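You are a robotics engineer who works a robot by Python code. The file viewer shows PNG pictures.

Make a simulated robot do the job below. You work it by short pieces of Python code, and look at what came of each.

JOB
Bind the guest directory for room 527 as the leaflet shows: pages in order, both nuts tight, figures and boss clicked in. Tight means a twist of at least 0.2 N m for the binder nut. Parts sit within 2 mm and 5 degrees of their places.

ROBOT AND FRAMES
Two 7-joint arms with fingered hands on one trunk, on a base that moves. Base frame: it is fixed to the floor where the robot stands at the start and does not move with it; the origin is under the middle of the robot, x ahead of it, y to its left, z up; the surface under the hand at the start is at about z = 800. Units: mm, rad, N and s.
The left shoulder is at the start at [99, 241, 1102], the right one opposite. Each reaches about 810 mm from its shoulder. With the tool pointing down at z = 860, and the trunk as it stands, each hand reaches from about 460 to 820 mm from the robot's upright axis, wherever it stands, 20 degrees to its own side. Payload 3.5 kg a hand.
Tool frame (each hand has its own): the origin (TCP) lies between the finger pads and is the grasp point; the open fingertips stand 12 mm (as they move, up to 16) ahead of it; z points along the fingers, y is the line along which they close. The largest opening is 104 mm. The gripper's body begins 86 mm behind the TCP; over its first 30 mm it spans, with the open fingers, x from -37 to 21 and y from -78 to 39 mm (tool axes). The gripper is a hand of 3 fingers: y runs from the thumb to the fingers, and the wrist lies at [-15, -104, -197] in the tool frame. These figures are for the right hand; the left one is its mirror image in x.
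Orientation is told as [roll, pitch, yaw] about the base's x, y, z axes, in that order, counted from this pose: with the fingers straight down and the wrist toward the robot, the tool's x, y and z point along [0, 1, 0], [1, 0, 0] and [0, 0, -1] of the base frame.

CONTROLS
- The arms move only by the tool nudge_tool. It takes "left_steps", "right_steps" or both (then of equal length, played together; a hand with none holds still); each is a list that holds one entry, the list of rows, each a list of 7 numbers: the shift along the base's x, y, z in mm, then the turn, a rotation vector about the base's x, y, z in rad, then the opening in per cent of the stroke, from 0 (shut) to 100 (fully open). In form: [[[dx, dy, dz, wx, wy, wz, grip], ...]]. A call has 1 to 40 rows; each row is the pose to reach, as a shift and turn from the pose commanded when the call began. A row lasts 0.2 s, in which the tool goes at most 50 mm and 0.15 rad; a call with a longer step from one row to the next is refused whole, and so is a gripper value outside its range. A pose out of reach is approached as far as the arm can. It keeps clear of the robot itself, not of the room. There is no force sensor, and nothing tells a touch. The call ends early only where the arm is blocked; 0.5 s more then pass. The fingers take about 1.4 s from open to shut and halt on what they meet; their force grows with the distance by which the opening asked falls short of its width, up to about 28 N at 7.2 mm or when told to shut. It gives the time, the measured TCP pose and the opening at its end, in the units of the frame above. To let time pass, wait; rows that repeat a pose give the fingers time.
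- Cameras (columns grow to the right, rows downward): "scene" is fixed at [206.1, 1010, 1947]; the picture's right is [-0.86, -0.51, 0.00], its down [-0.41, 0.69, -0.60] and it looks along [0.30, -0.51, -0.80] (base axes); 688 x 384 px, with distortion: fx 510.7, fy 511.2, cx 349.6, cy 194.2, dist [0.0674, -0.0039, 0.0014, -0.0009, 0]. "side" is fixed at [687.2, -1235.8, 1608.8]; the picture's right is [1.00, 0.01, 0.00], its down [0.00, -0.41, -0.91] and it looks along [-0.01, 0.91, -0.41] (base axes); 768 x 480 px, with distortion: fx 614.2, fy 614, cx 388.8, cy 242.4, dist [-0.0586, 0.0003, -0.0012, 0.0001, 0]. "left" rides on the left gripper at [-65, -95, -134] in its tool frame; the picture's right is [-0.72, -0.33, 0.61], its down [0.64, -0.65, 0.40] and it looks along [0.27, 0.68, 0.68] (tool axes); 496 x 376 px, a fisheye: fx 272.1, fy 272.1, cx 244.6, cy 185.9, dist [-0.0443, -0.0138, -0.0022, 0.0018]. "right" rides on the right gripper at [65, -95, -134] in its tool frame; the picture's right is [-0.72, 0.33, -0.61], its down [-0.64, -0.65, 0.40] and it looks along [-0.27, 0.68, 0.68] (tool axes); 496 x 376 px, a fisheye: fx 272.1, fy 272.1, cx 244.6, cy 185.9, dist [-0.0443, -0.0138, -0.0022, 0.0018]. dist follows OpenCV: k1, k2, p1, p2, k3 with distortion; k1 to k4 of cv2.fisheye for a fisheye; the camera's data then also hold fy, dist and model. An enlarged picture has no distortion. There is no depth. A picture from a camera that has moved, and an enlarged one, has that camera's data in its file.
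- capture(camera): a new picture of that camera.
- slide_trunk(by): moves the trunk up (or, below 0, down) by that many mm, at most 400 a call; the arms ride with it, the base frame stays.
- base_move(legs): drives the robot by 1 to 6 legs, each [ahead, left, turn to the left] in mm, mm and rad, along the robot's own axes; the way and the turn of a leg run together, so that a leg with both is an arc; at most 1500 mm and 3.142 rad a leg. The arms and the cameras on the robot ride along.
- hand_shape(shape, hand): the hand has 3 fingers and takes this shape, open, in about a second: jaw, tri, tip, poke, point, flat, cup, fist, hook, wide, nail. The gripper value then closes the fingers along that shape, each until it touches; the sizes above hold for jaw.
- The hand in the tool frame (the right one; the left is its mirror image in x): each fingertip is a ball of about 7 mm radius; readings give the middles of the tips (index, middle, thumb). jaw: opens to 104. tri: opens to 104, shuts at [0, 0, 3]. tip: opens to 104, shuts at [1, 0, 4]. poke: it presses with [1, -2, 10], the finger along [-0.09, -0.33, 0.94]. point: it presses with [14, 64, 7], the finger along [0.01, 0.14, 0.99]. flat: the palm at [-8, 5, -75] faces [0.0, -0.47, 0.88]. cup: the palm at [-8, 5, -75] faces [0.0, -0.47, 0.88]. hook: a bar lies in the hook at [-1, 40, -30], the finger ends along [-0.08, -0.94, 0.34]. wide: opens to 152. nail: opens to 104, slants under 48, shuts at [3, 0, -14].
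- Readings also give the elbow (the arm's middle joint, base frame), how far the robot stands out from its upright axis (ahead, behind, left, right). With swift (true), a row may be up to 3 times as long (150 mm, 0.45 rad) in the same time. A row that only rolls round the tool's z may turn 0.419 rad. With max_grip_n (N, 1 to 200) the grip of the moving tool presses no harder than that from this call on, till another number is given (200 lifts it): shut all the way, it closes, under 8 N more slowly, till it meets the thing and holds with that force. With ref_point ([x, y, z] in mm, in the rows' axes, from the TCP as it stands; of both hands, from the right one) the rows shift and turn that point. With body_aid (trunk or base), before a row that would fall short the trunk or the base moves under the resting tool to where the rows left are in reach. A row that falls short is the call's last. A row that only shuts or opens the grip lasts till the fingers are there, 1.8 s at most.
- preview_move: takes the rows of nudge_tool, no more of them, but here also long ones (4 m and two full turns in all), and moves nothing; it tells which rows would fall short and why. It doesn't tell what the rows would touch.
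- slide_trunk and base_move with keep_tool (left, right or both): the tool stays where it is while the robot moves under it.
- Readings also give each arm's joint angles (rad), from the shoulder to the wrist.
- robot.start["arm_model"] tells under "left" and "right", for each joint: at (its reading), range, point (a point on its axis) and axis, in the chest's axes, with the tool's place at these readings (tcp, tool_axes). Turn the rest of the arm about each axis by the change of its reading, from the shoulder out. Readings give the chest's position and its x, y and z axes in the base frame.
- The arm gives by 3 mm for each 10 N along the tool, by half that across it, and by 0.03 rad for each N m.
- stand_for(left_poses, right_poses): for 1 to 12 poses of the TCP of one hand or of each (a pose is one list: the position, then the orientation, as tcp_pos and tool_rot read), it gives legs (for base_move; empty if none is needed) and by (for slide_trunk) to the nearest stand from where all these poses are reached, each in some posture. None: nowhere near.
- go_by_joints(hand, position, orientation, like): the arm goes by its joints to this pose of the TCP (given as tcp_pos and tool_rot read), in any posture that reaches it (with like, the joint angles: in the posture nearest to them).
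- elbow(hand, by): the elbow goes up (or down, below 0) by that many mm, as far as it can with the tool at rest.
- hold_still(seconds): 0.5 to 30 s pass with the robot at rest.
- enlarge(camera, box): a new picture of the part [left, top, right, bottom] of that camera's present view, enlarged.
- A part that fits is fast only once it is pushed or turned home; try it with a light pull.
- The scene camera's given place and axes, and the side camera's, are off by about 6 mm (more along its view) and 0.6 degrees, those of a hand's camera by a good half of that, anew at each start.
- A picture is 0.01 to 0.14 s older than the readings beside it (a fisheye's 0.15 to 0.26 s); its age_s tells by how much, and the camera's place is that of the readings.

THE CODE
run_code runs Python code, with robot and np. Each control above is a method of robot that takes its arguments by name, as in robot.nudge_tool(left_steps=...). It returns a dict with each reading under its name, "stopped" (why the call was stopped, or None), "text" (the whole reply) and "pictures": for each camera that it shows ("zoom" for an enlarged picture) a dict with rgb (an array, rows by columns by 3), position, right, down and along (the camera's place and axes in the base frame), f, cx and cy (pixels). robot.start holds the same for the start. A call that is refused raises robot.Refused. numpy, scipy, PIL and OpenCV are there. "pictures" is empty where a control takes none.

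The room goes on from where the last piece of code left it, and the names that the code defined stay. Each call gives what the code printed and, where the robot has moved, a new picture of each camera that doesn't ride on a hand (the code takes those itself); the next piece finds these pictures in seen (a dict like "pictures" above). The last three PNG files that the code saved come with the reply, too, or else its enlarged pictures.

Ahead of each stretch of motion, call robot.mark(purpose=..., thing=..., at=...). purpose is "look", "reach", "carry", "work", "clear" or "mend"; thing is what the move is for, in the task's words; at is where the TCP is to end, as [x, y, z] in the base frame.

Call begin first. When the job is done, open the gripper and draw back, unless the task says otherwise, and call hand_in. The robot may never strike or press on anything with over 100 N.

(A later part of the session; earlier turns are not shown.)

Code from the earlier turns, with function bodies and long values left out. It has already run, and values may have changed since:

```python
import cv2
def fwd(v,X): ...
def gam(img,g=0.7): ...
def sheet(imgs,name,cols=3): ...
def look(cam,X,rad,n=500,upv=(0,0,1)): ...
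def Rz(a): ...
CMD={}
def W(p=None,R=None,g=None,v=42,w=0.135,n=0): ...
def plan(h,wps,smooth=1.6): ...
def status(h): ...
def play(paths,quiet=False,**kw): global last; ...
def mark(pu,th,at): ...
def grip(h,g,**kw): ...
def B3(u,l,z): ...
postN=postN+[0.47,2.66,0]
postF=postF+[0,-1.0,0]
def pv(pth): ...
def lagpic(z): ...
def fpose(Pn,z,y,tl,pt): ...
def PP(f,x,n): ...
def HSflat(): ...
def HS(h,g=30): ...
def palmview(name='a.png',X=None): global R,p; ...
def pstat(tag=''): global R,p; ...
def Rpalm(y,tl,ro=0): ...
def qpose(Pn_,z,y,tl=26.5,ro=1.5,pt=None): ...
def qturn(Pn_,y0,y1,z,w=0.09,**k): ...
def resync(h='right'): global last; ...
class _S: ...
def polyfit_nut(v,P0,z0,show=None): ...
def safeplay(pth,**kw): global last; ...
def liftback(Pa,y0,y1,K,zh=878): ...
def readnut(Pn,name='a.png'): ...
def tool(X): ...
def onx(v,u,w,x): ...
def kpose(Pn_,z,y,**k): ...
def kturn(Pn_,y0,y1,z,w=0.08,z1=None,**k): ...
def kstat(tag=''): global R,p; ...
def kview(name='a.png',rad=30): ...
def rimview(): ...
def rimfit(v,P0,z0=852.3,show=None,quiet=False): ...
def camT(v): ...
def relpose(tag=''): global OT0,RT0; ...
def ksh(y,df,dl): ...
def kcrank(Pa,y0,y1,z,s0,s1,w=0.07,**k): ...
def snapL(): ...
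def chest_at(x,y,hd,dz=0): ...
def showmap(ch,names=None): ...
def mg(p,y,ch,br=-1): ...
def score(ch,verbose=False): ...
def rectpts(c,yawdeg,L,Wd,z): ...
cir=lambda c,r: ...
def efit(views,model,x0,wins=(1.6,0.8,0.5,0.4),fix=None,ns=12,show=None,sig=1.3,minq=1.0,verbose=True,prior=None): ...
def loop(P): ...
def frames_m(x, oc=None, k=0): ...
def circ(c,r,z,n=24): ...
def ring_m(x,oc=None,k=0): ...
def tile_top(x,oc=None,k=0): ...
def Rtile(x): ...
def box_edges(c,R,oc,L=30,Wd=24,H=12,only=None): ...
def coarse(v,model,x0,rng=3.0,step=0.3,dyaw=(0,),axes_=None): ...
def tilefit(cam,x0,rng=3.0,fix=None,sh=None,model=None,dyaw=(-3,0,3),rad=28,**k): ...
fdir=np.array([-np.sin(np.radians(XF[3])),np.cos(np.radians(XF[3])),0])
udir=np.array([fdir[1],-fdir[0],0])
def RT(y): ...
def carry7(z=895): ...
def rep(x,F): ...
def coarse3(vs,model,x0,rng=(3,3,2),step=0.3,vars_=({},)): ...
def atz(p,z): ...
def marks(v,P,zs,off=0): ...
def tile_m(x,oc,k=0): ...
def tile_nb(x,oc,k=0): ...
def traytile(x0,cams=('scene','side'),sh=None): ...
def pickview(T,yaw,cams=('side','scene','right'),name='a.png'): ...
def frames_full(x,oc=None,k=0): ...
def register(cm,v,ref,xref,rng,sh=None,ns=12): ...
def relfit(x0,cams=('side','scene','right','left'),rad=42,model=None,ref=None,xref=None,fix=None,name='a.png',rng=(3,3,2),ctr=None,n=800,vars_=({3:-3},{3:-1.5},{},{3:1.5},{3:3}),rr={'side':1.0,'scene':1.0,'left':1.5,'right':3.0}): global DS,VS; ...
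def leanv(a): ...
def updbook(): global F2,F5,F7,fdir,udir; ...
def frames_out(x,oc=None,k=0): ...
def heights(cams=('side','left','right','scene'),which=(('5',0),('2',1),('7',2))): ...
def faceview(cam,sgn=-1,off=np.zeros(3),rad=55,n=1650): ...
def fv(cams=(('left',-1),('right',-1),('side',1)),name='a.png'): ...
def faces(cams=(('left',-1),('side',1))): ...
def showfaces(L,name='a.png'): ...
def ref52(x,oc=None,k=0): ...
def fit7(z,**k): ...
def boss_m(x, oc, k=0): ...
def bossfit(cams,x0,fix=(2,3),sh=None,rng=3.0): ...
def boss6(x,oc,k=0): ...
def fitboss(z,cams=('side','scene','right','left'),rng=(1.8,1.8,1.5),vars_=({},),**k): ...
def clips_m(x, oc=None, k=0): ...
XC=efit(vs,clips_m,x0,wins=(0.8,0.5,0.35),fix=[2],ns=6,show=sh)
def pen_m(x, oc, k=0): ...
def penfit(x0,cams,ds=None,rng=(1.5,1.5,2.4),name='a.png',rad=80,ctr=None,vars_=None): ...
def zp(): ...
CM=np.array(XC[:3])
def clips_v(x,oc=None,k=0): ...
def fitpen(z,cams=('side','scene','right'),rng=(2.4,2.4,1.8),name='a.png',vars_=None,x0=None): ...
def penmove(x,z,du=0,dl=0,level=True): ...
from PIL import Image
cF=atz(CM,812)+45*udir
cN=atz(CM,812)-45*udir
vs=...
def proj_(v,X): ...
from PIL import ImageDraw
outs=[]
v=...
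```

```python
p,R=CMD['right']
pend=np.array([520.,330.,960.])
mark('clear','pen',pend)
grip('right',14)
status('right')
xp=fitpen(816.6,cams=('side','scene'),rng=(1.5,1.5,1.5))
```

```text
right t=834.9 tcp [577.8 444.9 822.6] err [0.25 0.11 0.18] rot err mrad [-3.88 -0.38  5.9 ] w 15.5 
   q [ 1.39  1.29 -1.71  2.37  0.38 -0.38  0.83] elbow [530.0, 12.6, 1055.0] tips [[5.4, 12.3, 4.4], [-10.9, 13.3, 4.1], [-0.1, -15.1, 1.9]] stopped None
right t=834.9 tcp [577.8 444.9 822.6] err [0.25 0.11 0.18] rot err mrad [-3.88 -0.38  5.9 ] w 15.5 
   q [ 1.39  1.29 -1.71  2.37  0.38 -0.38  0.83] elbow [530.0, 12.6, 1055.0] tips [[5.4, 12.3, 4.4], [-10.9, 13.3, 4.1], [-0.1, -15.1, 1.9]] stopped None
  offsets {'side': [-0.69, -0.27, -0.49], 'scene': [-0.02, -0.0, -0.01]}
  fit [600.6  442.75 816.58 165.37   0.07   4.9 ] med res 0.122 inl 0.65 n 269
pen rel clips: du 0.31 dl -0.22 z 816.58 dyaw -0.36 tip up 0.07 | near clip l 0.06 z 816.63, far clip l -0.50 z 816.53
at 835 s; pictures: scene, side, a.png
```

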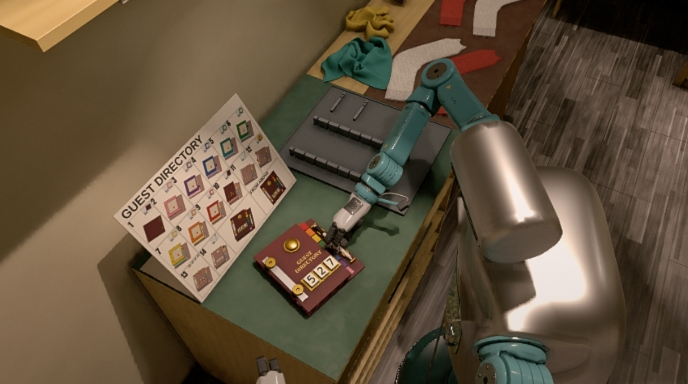

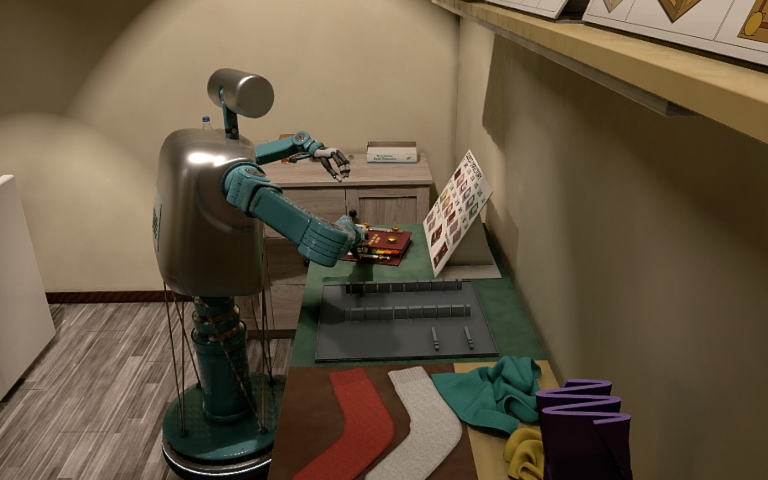

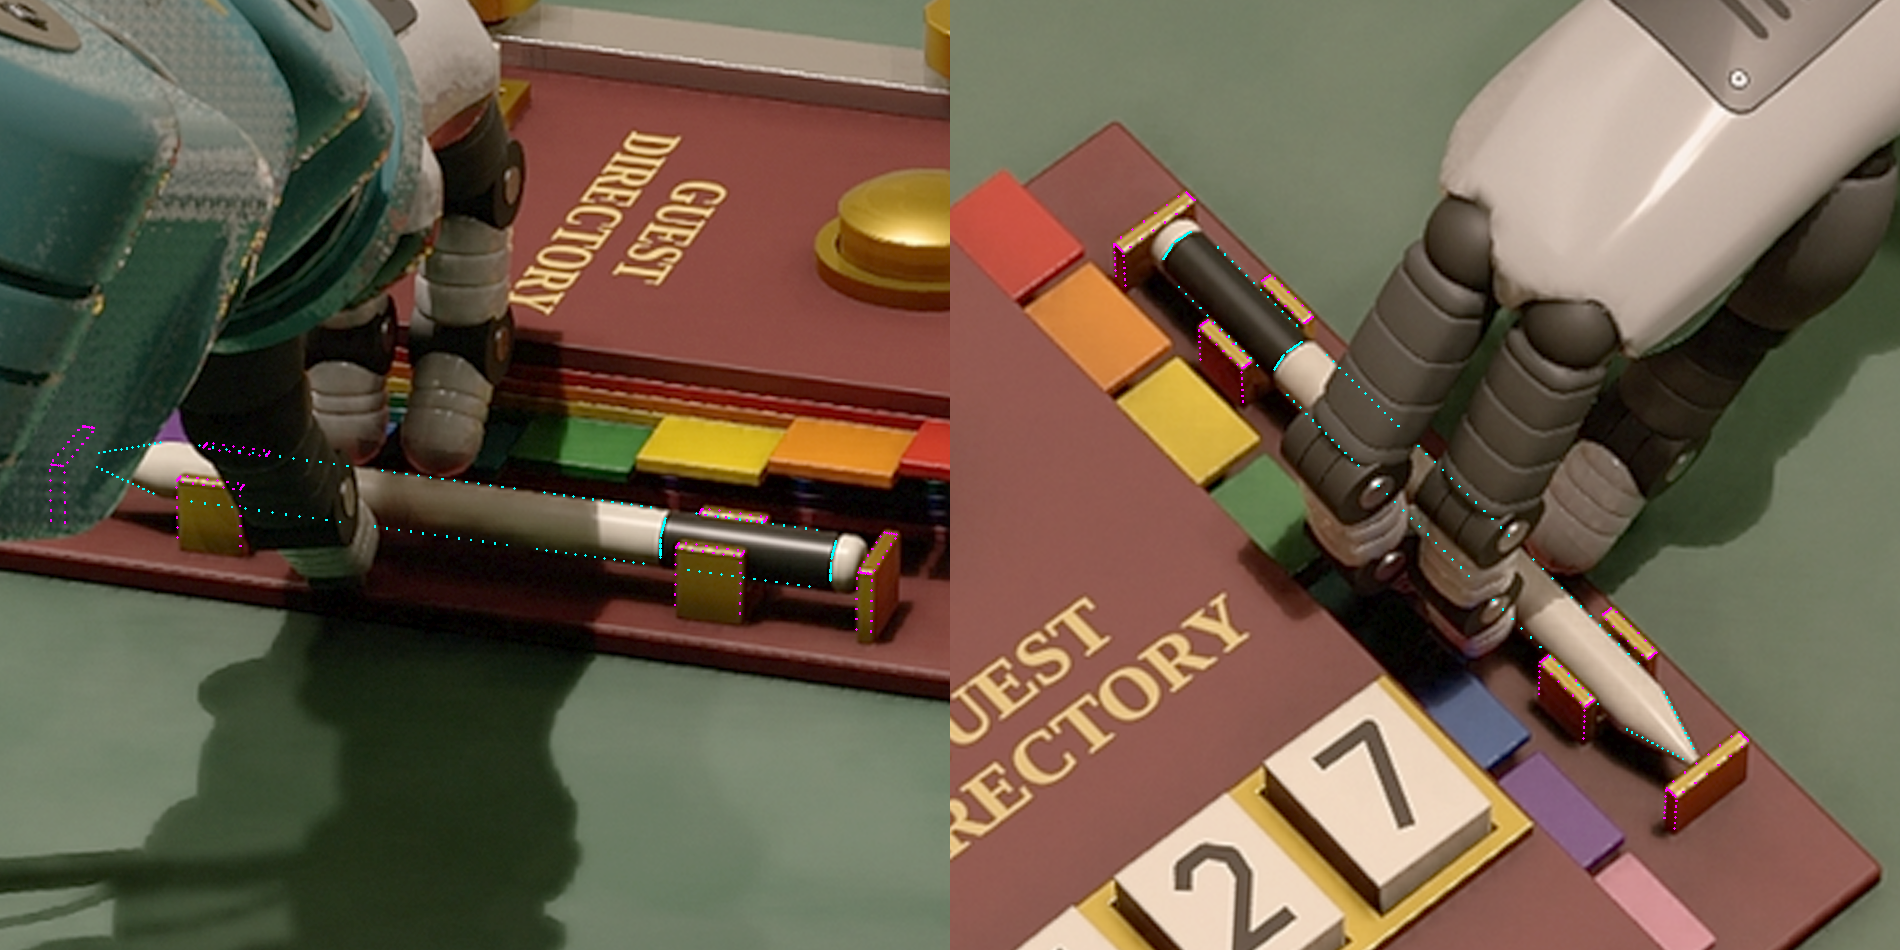

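```python
p,R=CMD['right']; zt=R[:,2]
pend=np.array([560.,340.,960.])
pth=plan('right',[W(p-14*zt,R,14,v=7),W(p-50*zt,R,20,v=20),W(pend,R,100,v=30)],1.4)
for a in pth: print(a[0].round(1),round(a[2],1))
print(pv(pth))
```

```text
[577.3 443.9 824.6] 14.0
[576.7 441.8 830.1] 14.0
[575.7 438.2 839.4] 14.9
[573.9 432.1 855.2] 17.6
[571.7 421.1 873.6] 25.6
[569.  403.1 893.7] 41.8
[566.2 383.7 914. ] 59.7
[563.5 364.4 934.4] 77.6
[561.  346.9 952.7] 93.6
[560. 340. 960.] 100.0
right hand would fall short: row 6, 7, 8, 9, 10 (row 6: joint 4 at its end (1 is at the shoulder); short by 10.0 mm and 0.0 rad; the last pose is in reach with the trunk moved by 50.0 mm; with body_aid the robot looks for a place from which the rows are in rea
at 835 s; pictures: scene, side
```

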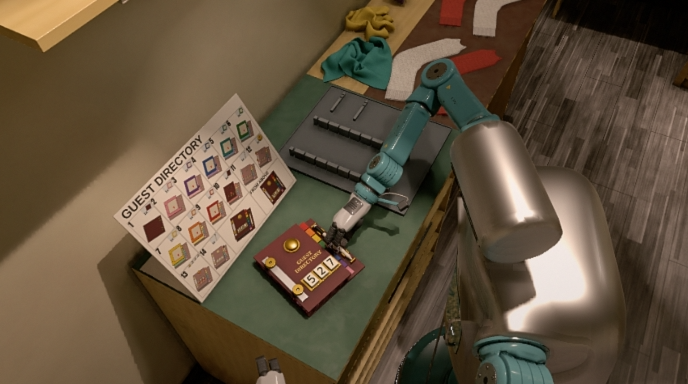

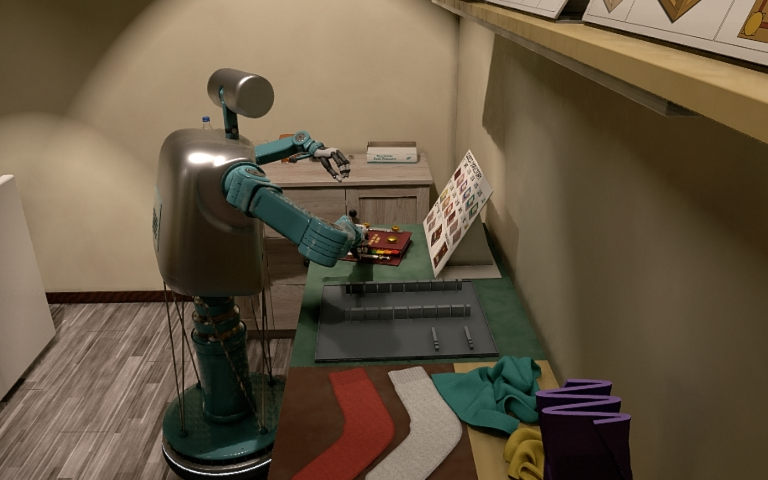

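```python
for pend,dy in (([640.,330.,950.],-15),([620.,320.,950.],-25),([600.,300.,950.],-35),([660.,320.,950.],0)):
    pend=np.array(pend)
    pth=plan('right',[W(p-14*zt,R,14,v=7),W(p-45*zt,R,18,v=20),W(pend,Rz(np.radians(dy))@R,100,v=30)],1.4)
    print(pend,dy,len(pth),pv(pth))
```

```text
[640. 330. 950.] -15 10 every row is in reach
[620. 320. 950.] -25 10 right hand would fall short: row 6, 7, 8, 9, 10 (row 6: joint 4 at its end (1 is at the shoulder); short by 20.0 mm and 0.07 rad; the last pose is in reach with the trunk moved by 100.0 mm; with body_aid the robot looks for a place from which the rows are in r
[600. 300. 950.] -35 11 right hand would fall short: row 6, 7, 8, 9, 10, 11 (row 6: joint 4 at its end (1 is at the shoulder); short by 23.0 mm and 0.087 rad; the last pose is in reach with the trunk moved by 150.0 mm; with body_aid the robot looks for a place from which the rows are
[660. 320. 950.] 0 11 every row is in reach
at 835 s; pictures: scene, side
```

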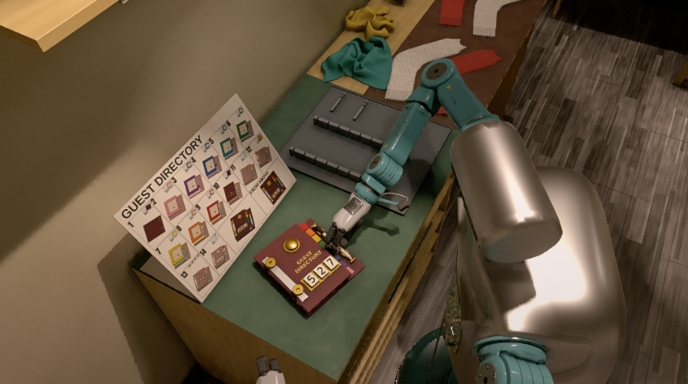

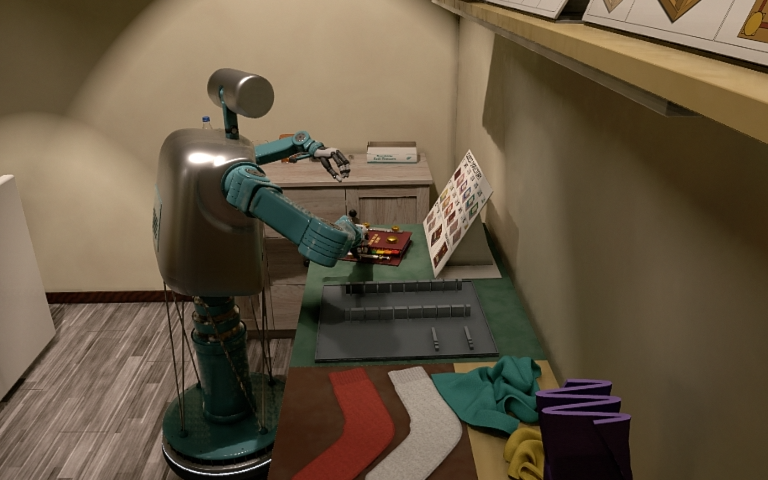

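```python
pend=np.array([660.,320.,950.])
pth=plan('right',[W(p-14*zt,R,14,v=7),W(p-45*zt,R,18,v=20),W(pend,R,100,v=30)],1.4)
pl,Rl=CMD['left']; pthl=[(pl,Rl,a[2]) for a in pth]
mark('clear','pen',pend)
play({'right':pth,'left':pthl})
xp=fitpen(816.6,cams=('side','scene'),rng=(1.5,1.5,1.5))
```

```text
right t=837.6 tcp [661.  319.1 950.7] err [ 1.  -0.9  0.7] rot err mrad [-3.88 -0.38  5.9 ] w 87.5 
   q [ 1.85  1.69 -1.64  2.18  2.11 -0.64 -0.67] elbow [439.9, -52.6, 1095.5] tips [[5.2, 49.0, 4.1], [-11.2, 50.1, 4.1], [0.1, -50.1, 3.0]] stopped None
left t=837.6 tcp [498.1 812.2 949.1] err [-1.9  2.2 -0.9] rot err mrad [0.19 2.62 1.85] w 90.2 
   q [ 0.59  1.08 -0.27  1.92  2.14 -0.84 -0.95] elbow [78.4, 935.8, 968.5] tips [[-6.1, 52.1, 3.8], [11.1, 50.4, 5.5], [0.8, -51.2, 2.8]] stopped None
  offsets {'side': [-0.73, -0.26, -0.47], 'scene': [-0.02, -0.01, -0.0]}
  fit [600.51 442.82 816.65 165.34   0.07   4.9 ] med res 0.129 inl 0.70 n 299
pen rel clips: du 0.20 dl -0.17 z 816.65 dyaw -0.38 tip up 0.07 | near clip l 0.13 z 816.70, far clip l -0.48 z 816.59
at 838 s; pictures: scene, side, a.png
```

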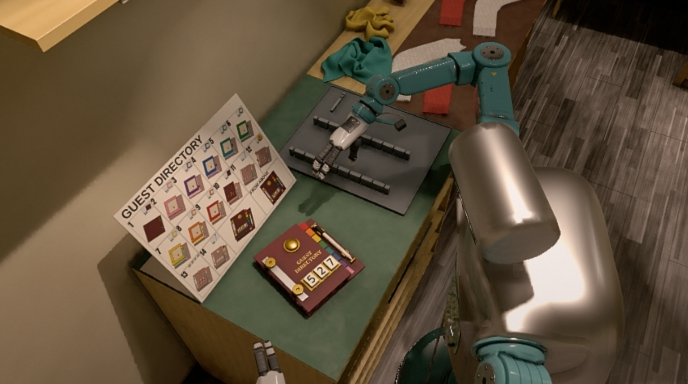

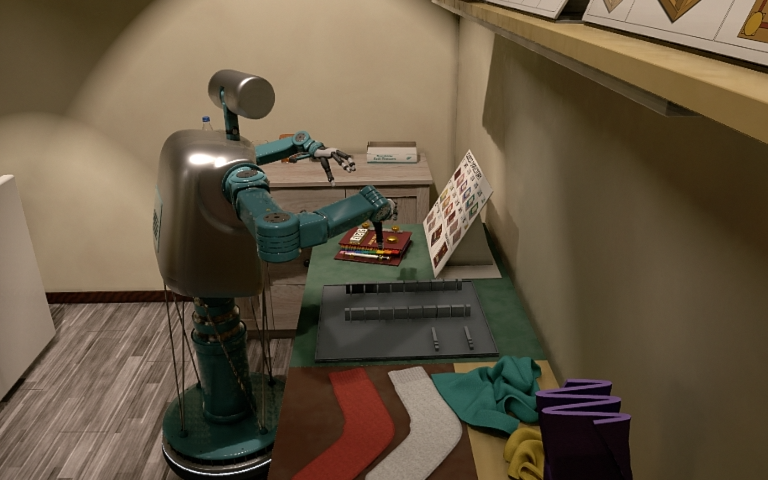

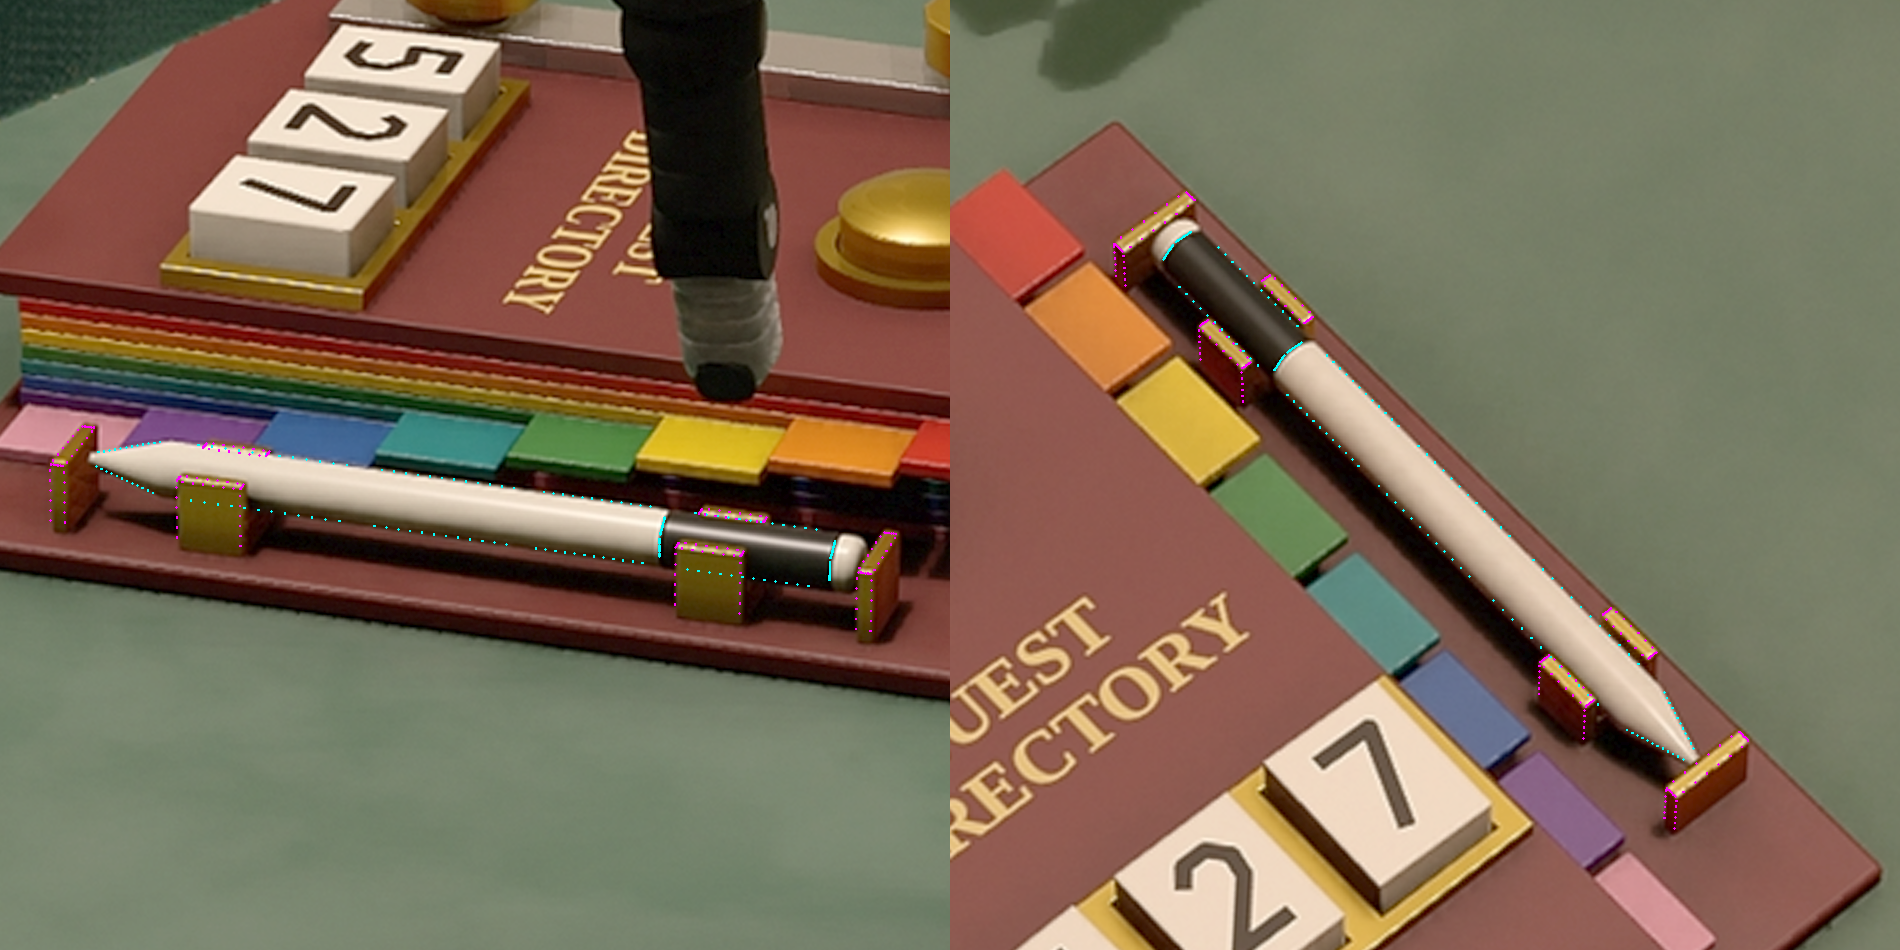

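```python
C=B3(0,-75,835) if True else None
print(C, postN, postF)
Cb=np.array([620.,525.,830.])
vs=[look('scene',Cb,135,950),look('side',Cb,135,950),look('left',Cb,135,950),look('right',Cb,135,950)]
sheet([gam(v['rgb'],0.75) for v in vs],'b.png',2)
```

```text
[621.03 524.77 835.  ] [590.97 609.85 849.1 ] [688.2  585.02 849.1 ]
at 840 s; pictures: b.png
```

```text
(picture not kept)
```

```python
xb=fitboss(845.2,cams=('scene','left','right'))
fv(cams=(('left',-1),('right',1),('side',1)),name='c.png')
a=robot.start['pictures']['scene']['rgb']; b=robot.capture(camera='scene')['pictures']['scene']['rgb']
a2=robot.start['pictures']['side']['rgb']; b2=robot.capture(camera='side')['pictures']['side']['rgb']
top=np.concatenate([cv2.resize(x[40:340,90:490],(950,712),interpolation=cv2.INTER_CUBIC) for x in (a,b)],1)
bot=np.concatenate([cv2.resize(x[140:480,250:680],(950,751),interpolation=cv2.INTER_CUBIC) for x in (a2,b2)],1)
Image.fromarray(np.concatenate([top,bot])).save('b.png')
```

```text
offsets {'scene': [-0.0, -0.17, 0.07], 'left': [-1.14, -0.95, -0.38], 'right': [-1.21, -0.21, -1.01]}
  fit [677.24 513.11 845.06  15.8   -0.14   0.58] med res 0.078 inl 0.82 n 267
rel ring: du -0.03 dl -0.02 rim over ring top 7.16 lean u 0.5 l 0.3
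at 847 s; pictures: a.png, c.png, b.png
```

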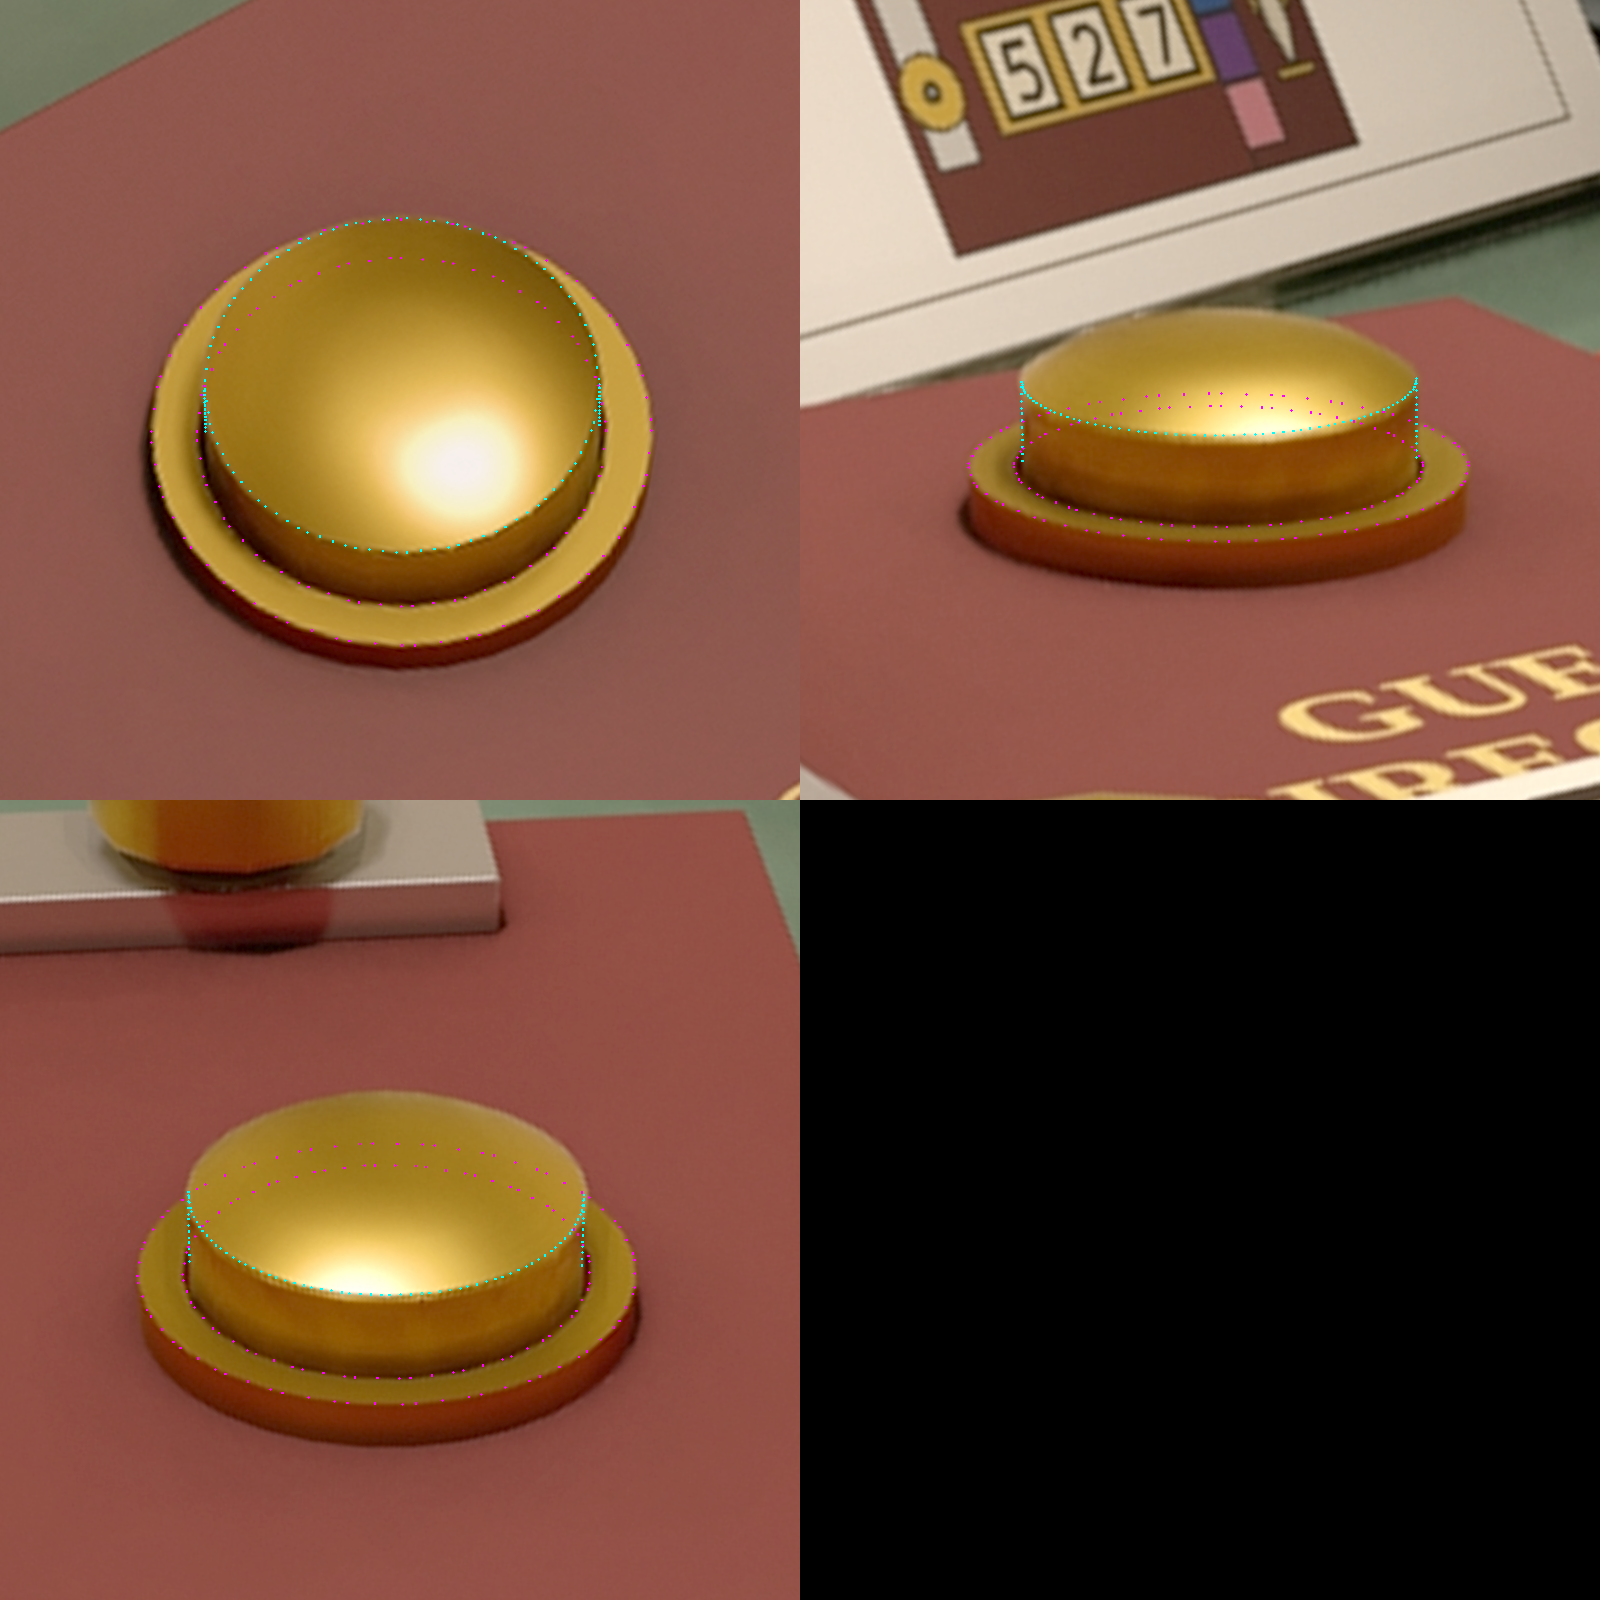

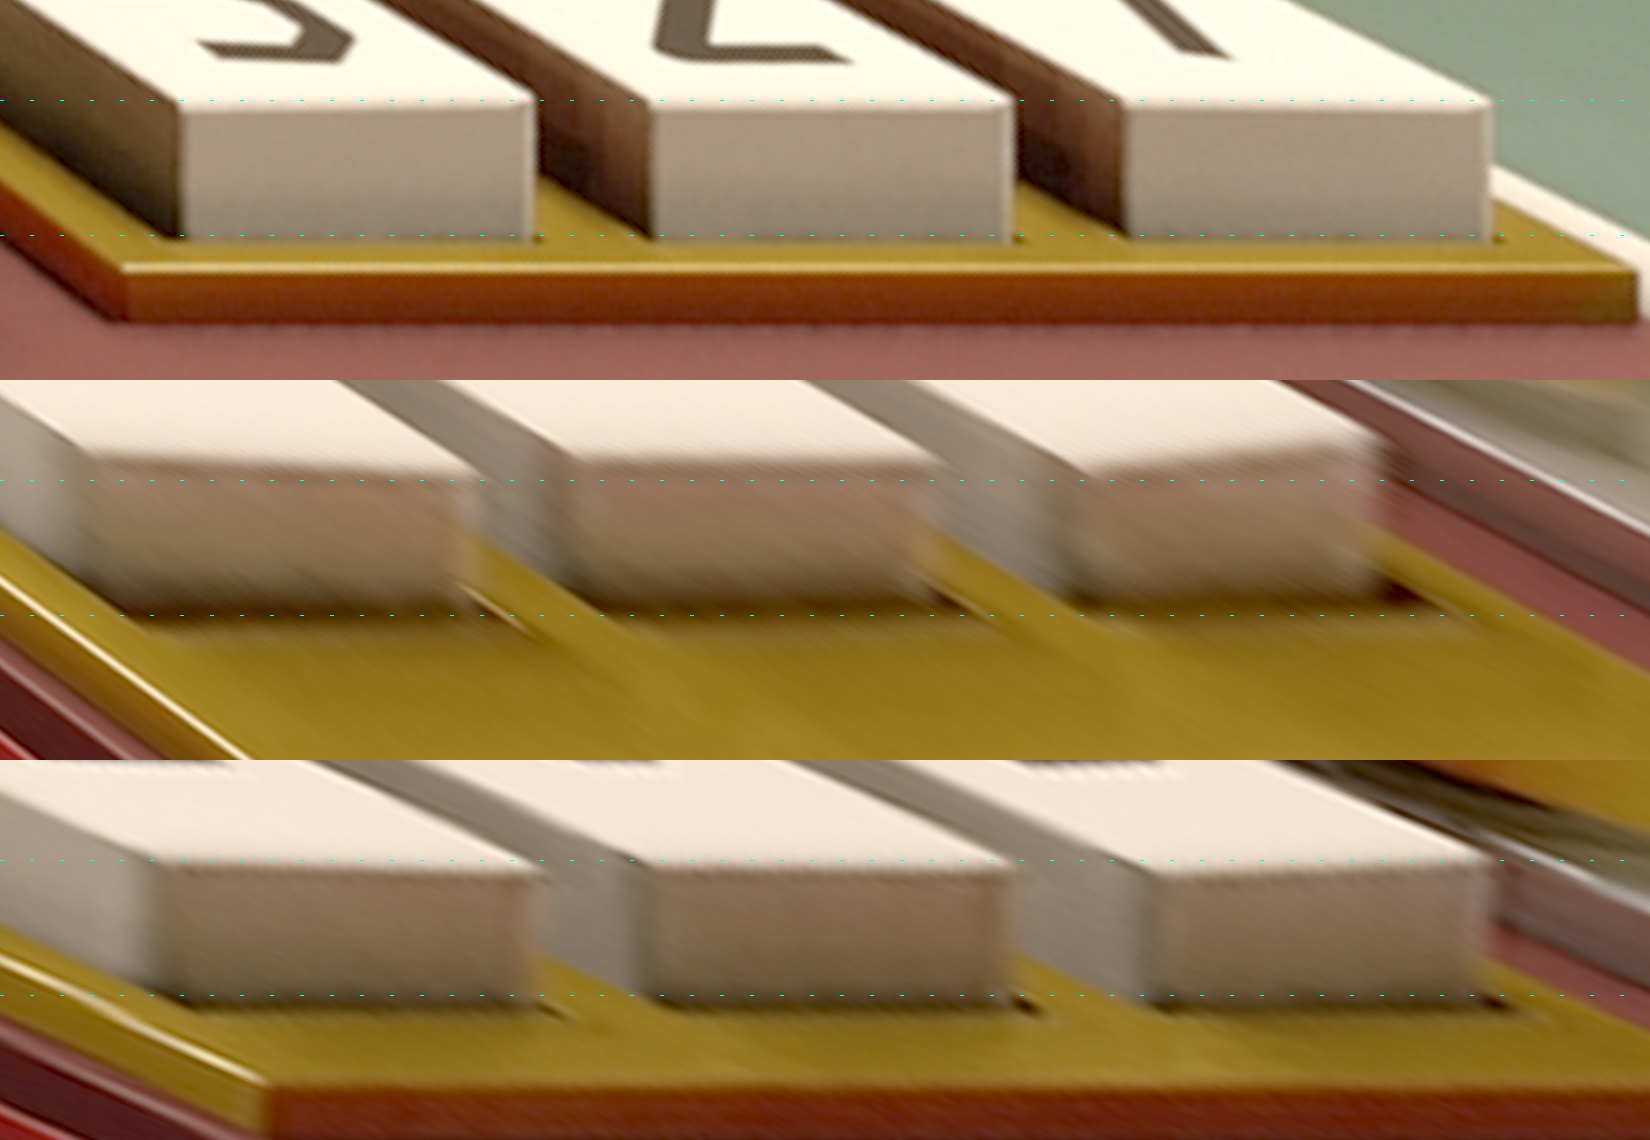

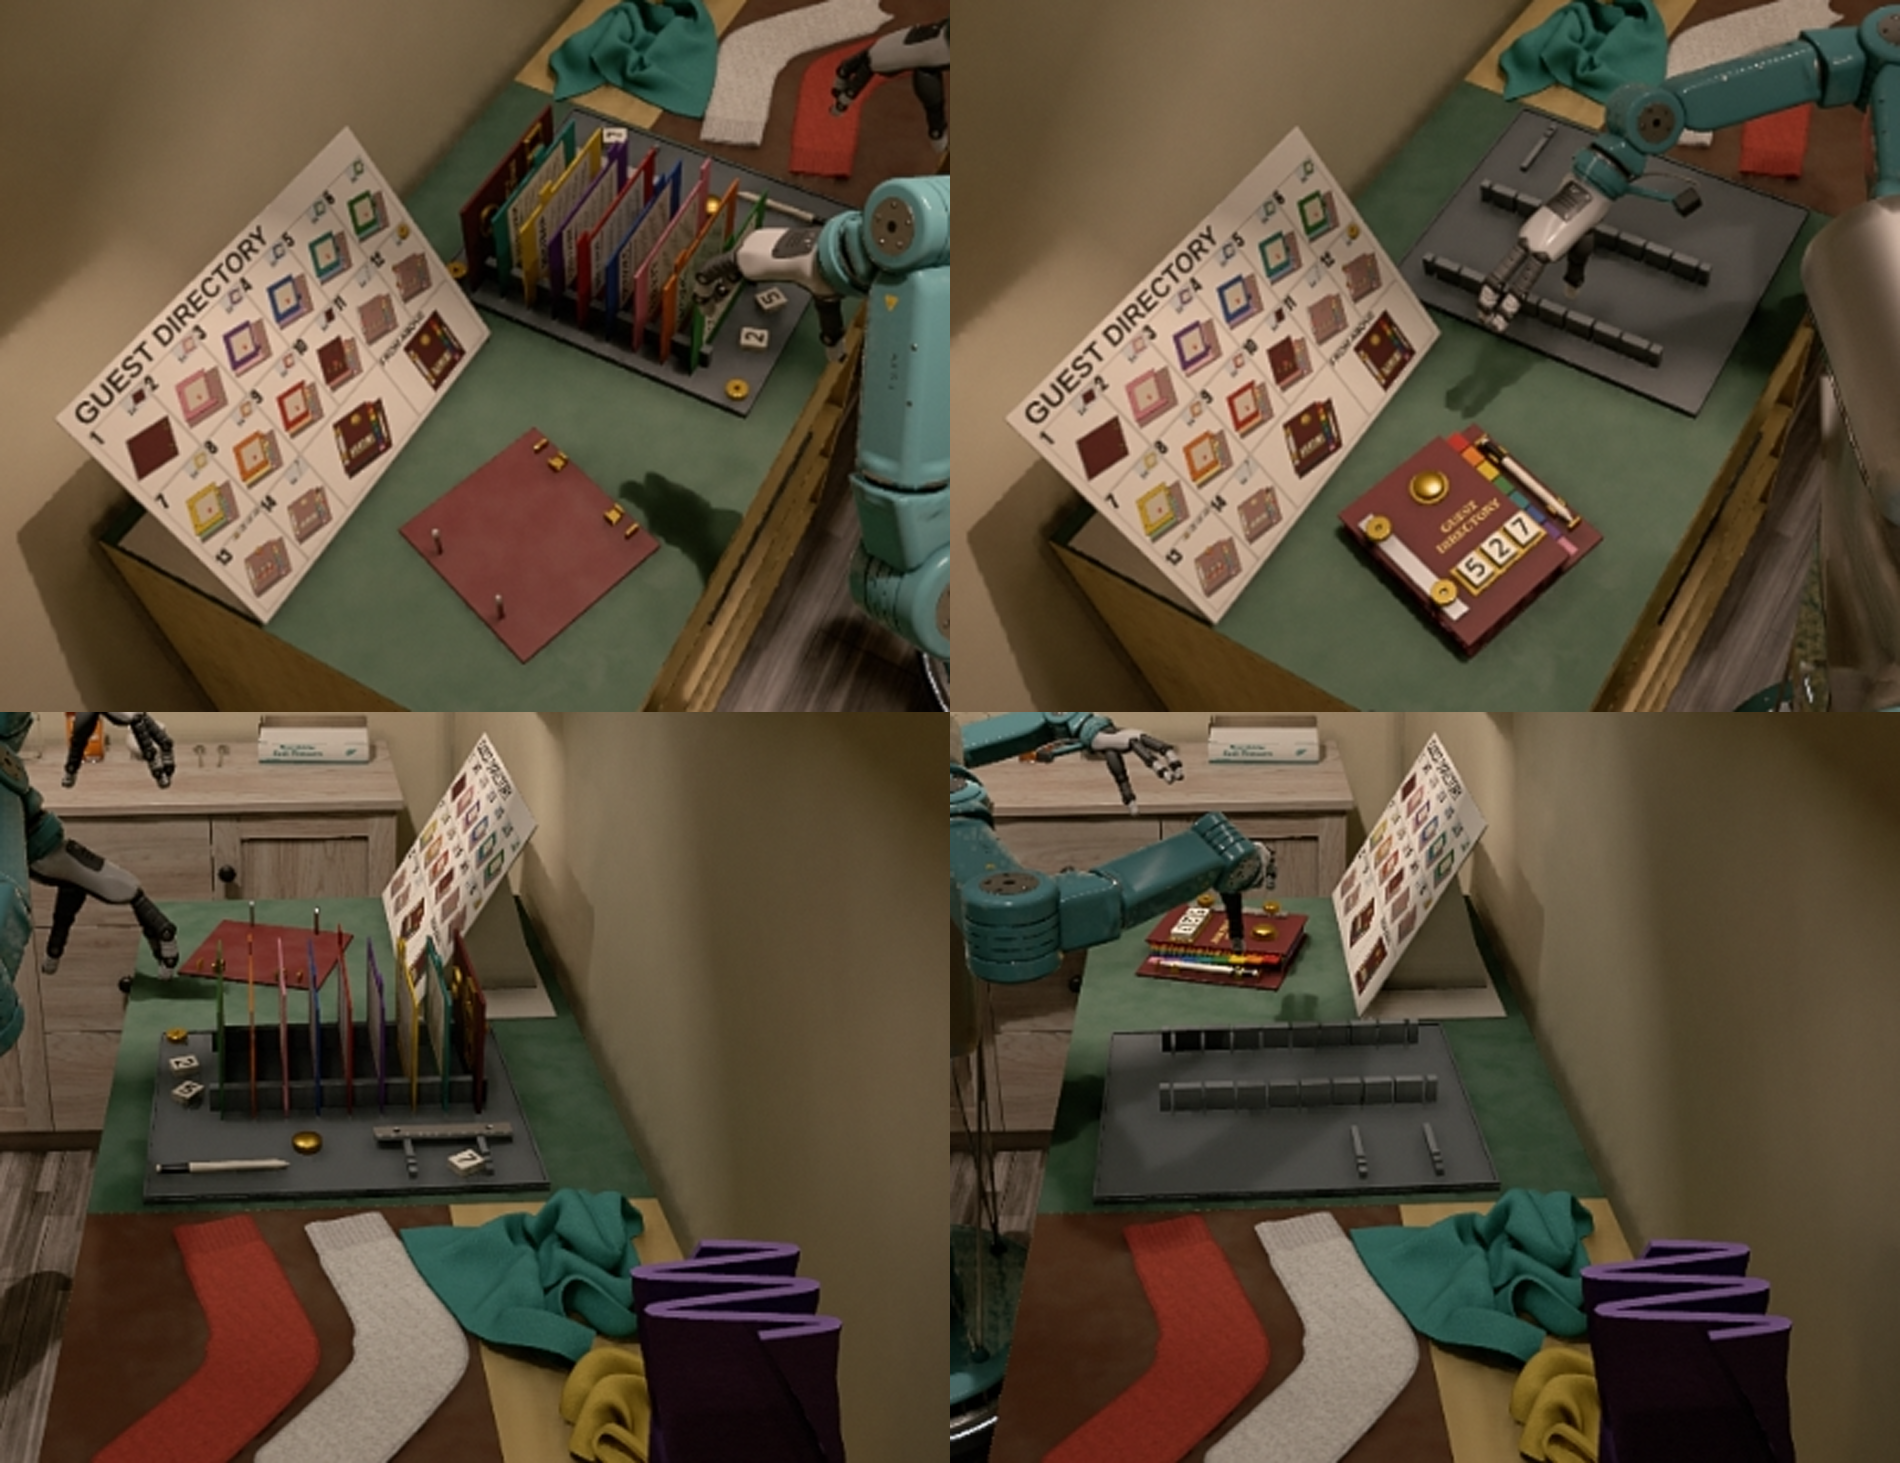

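Request:
hand_in()

```text
Handed in.
```

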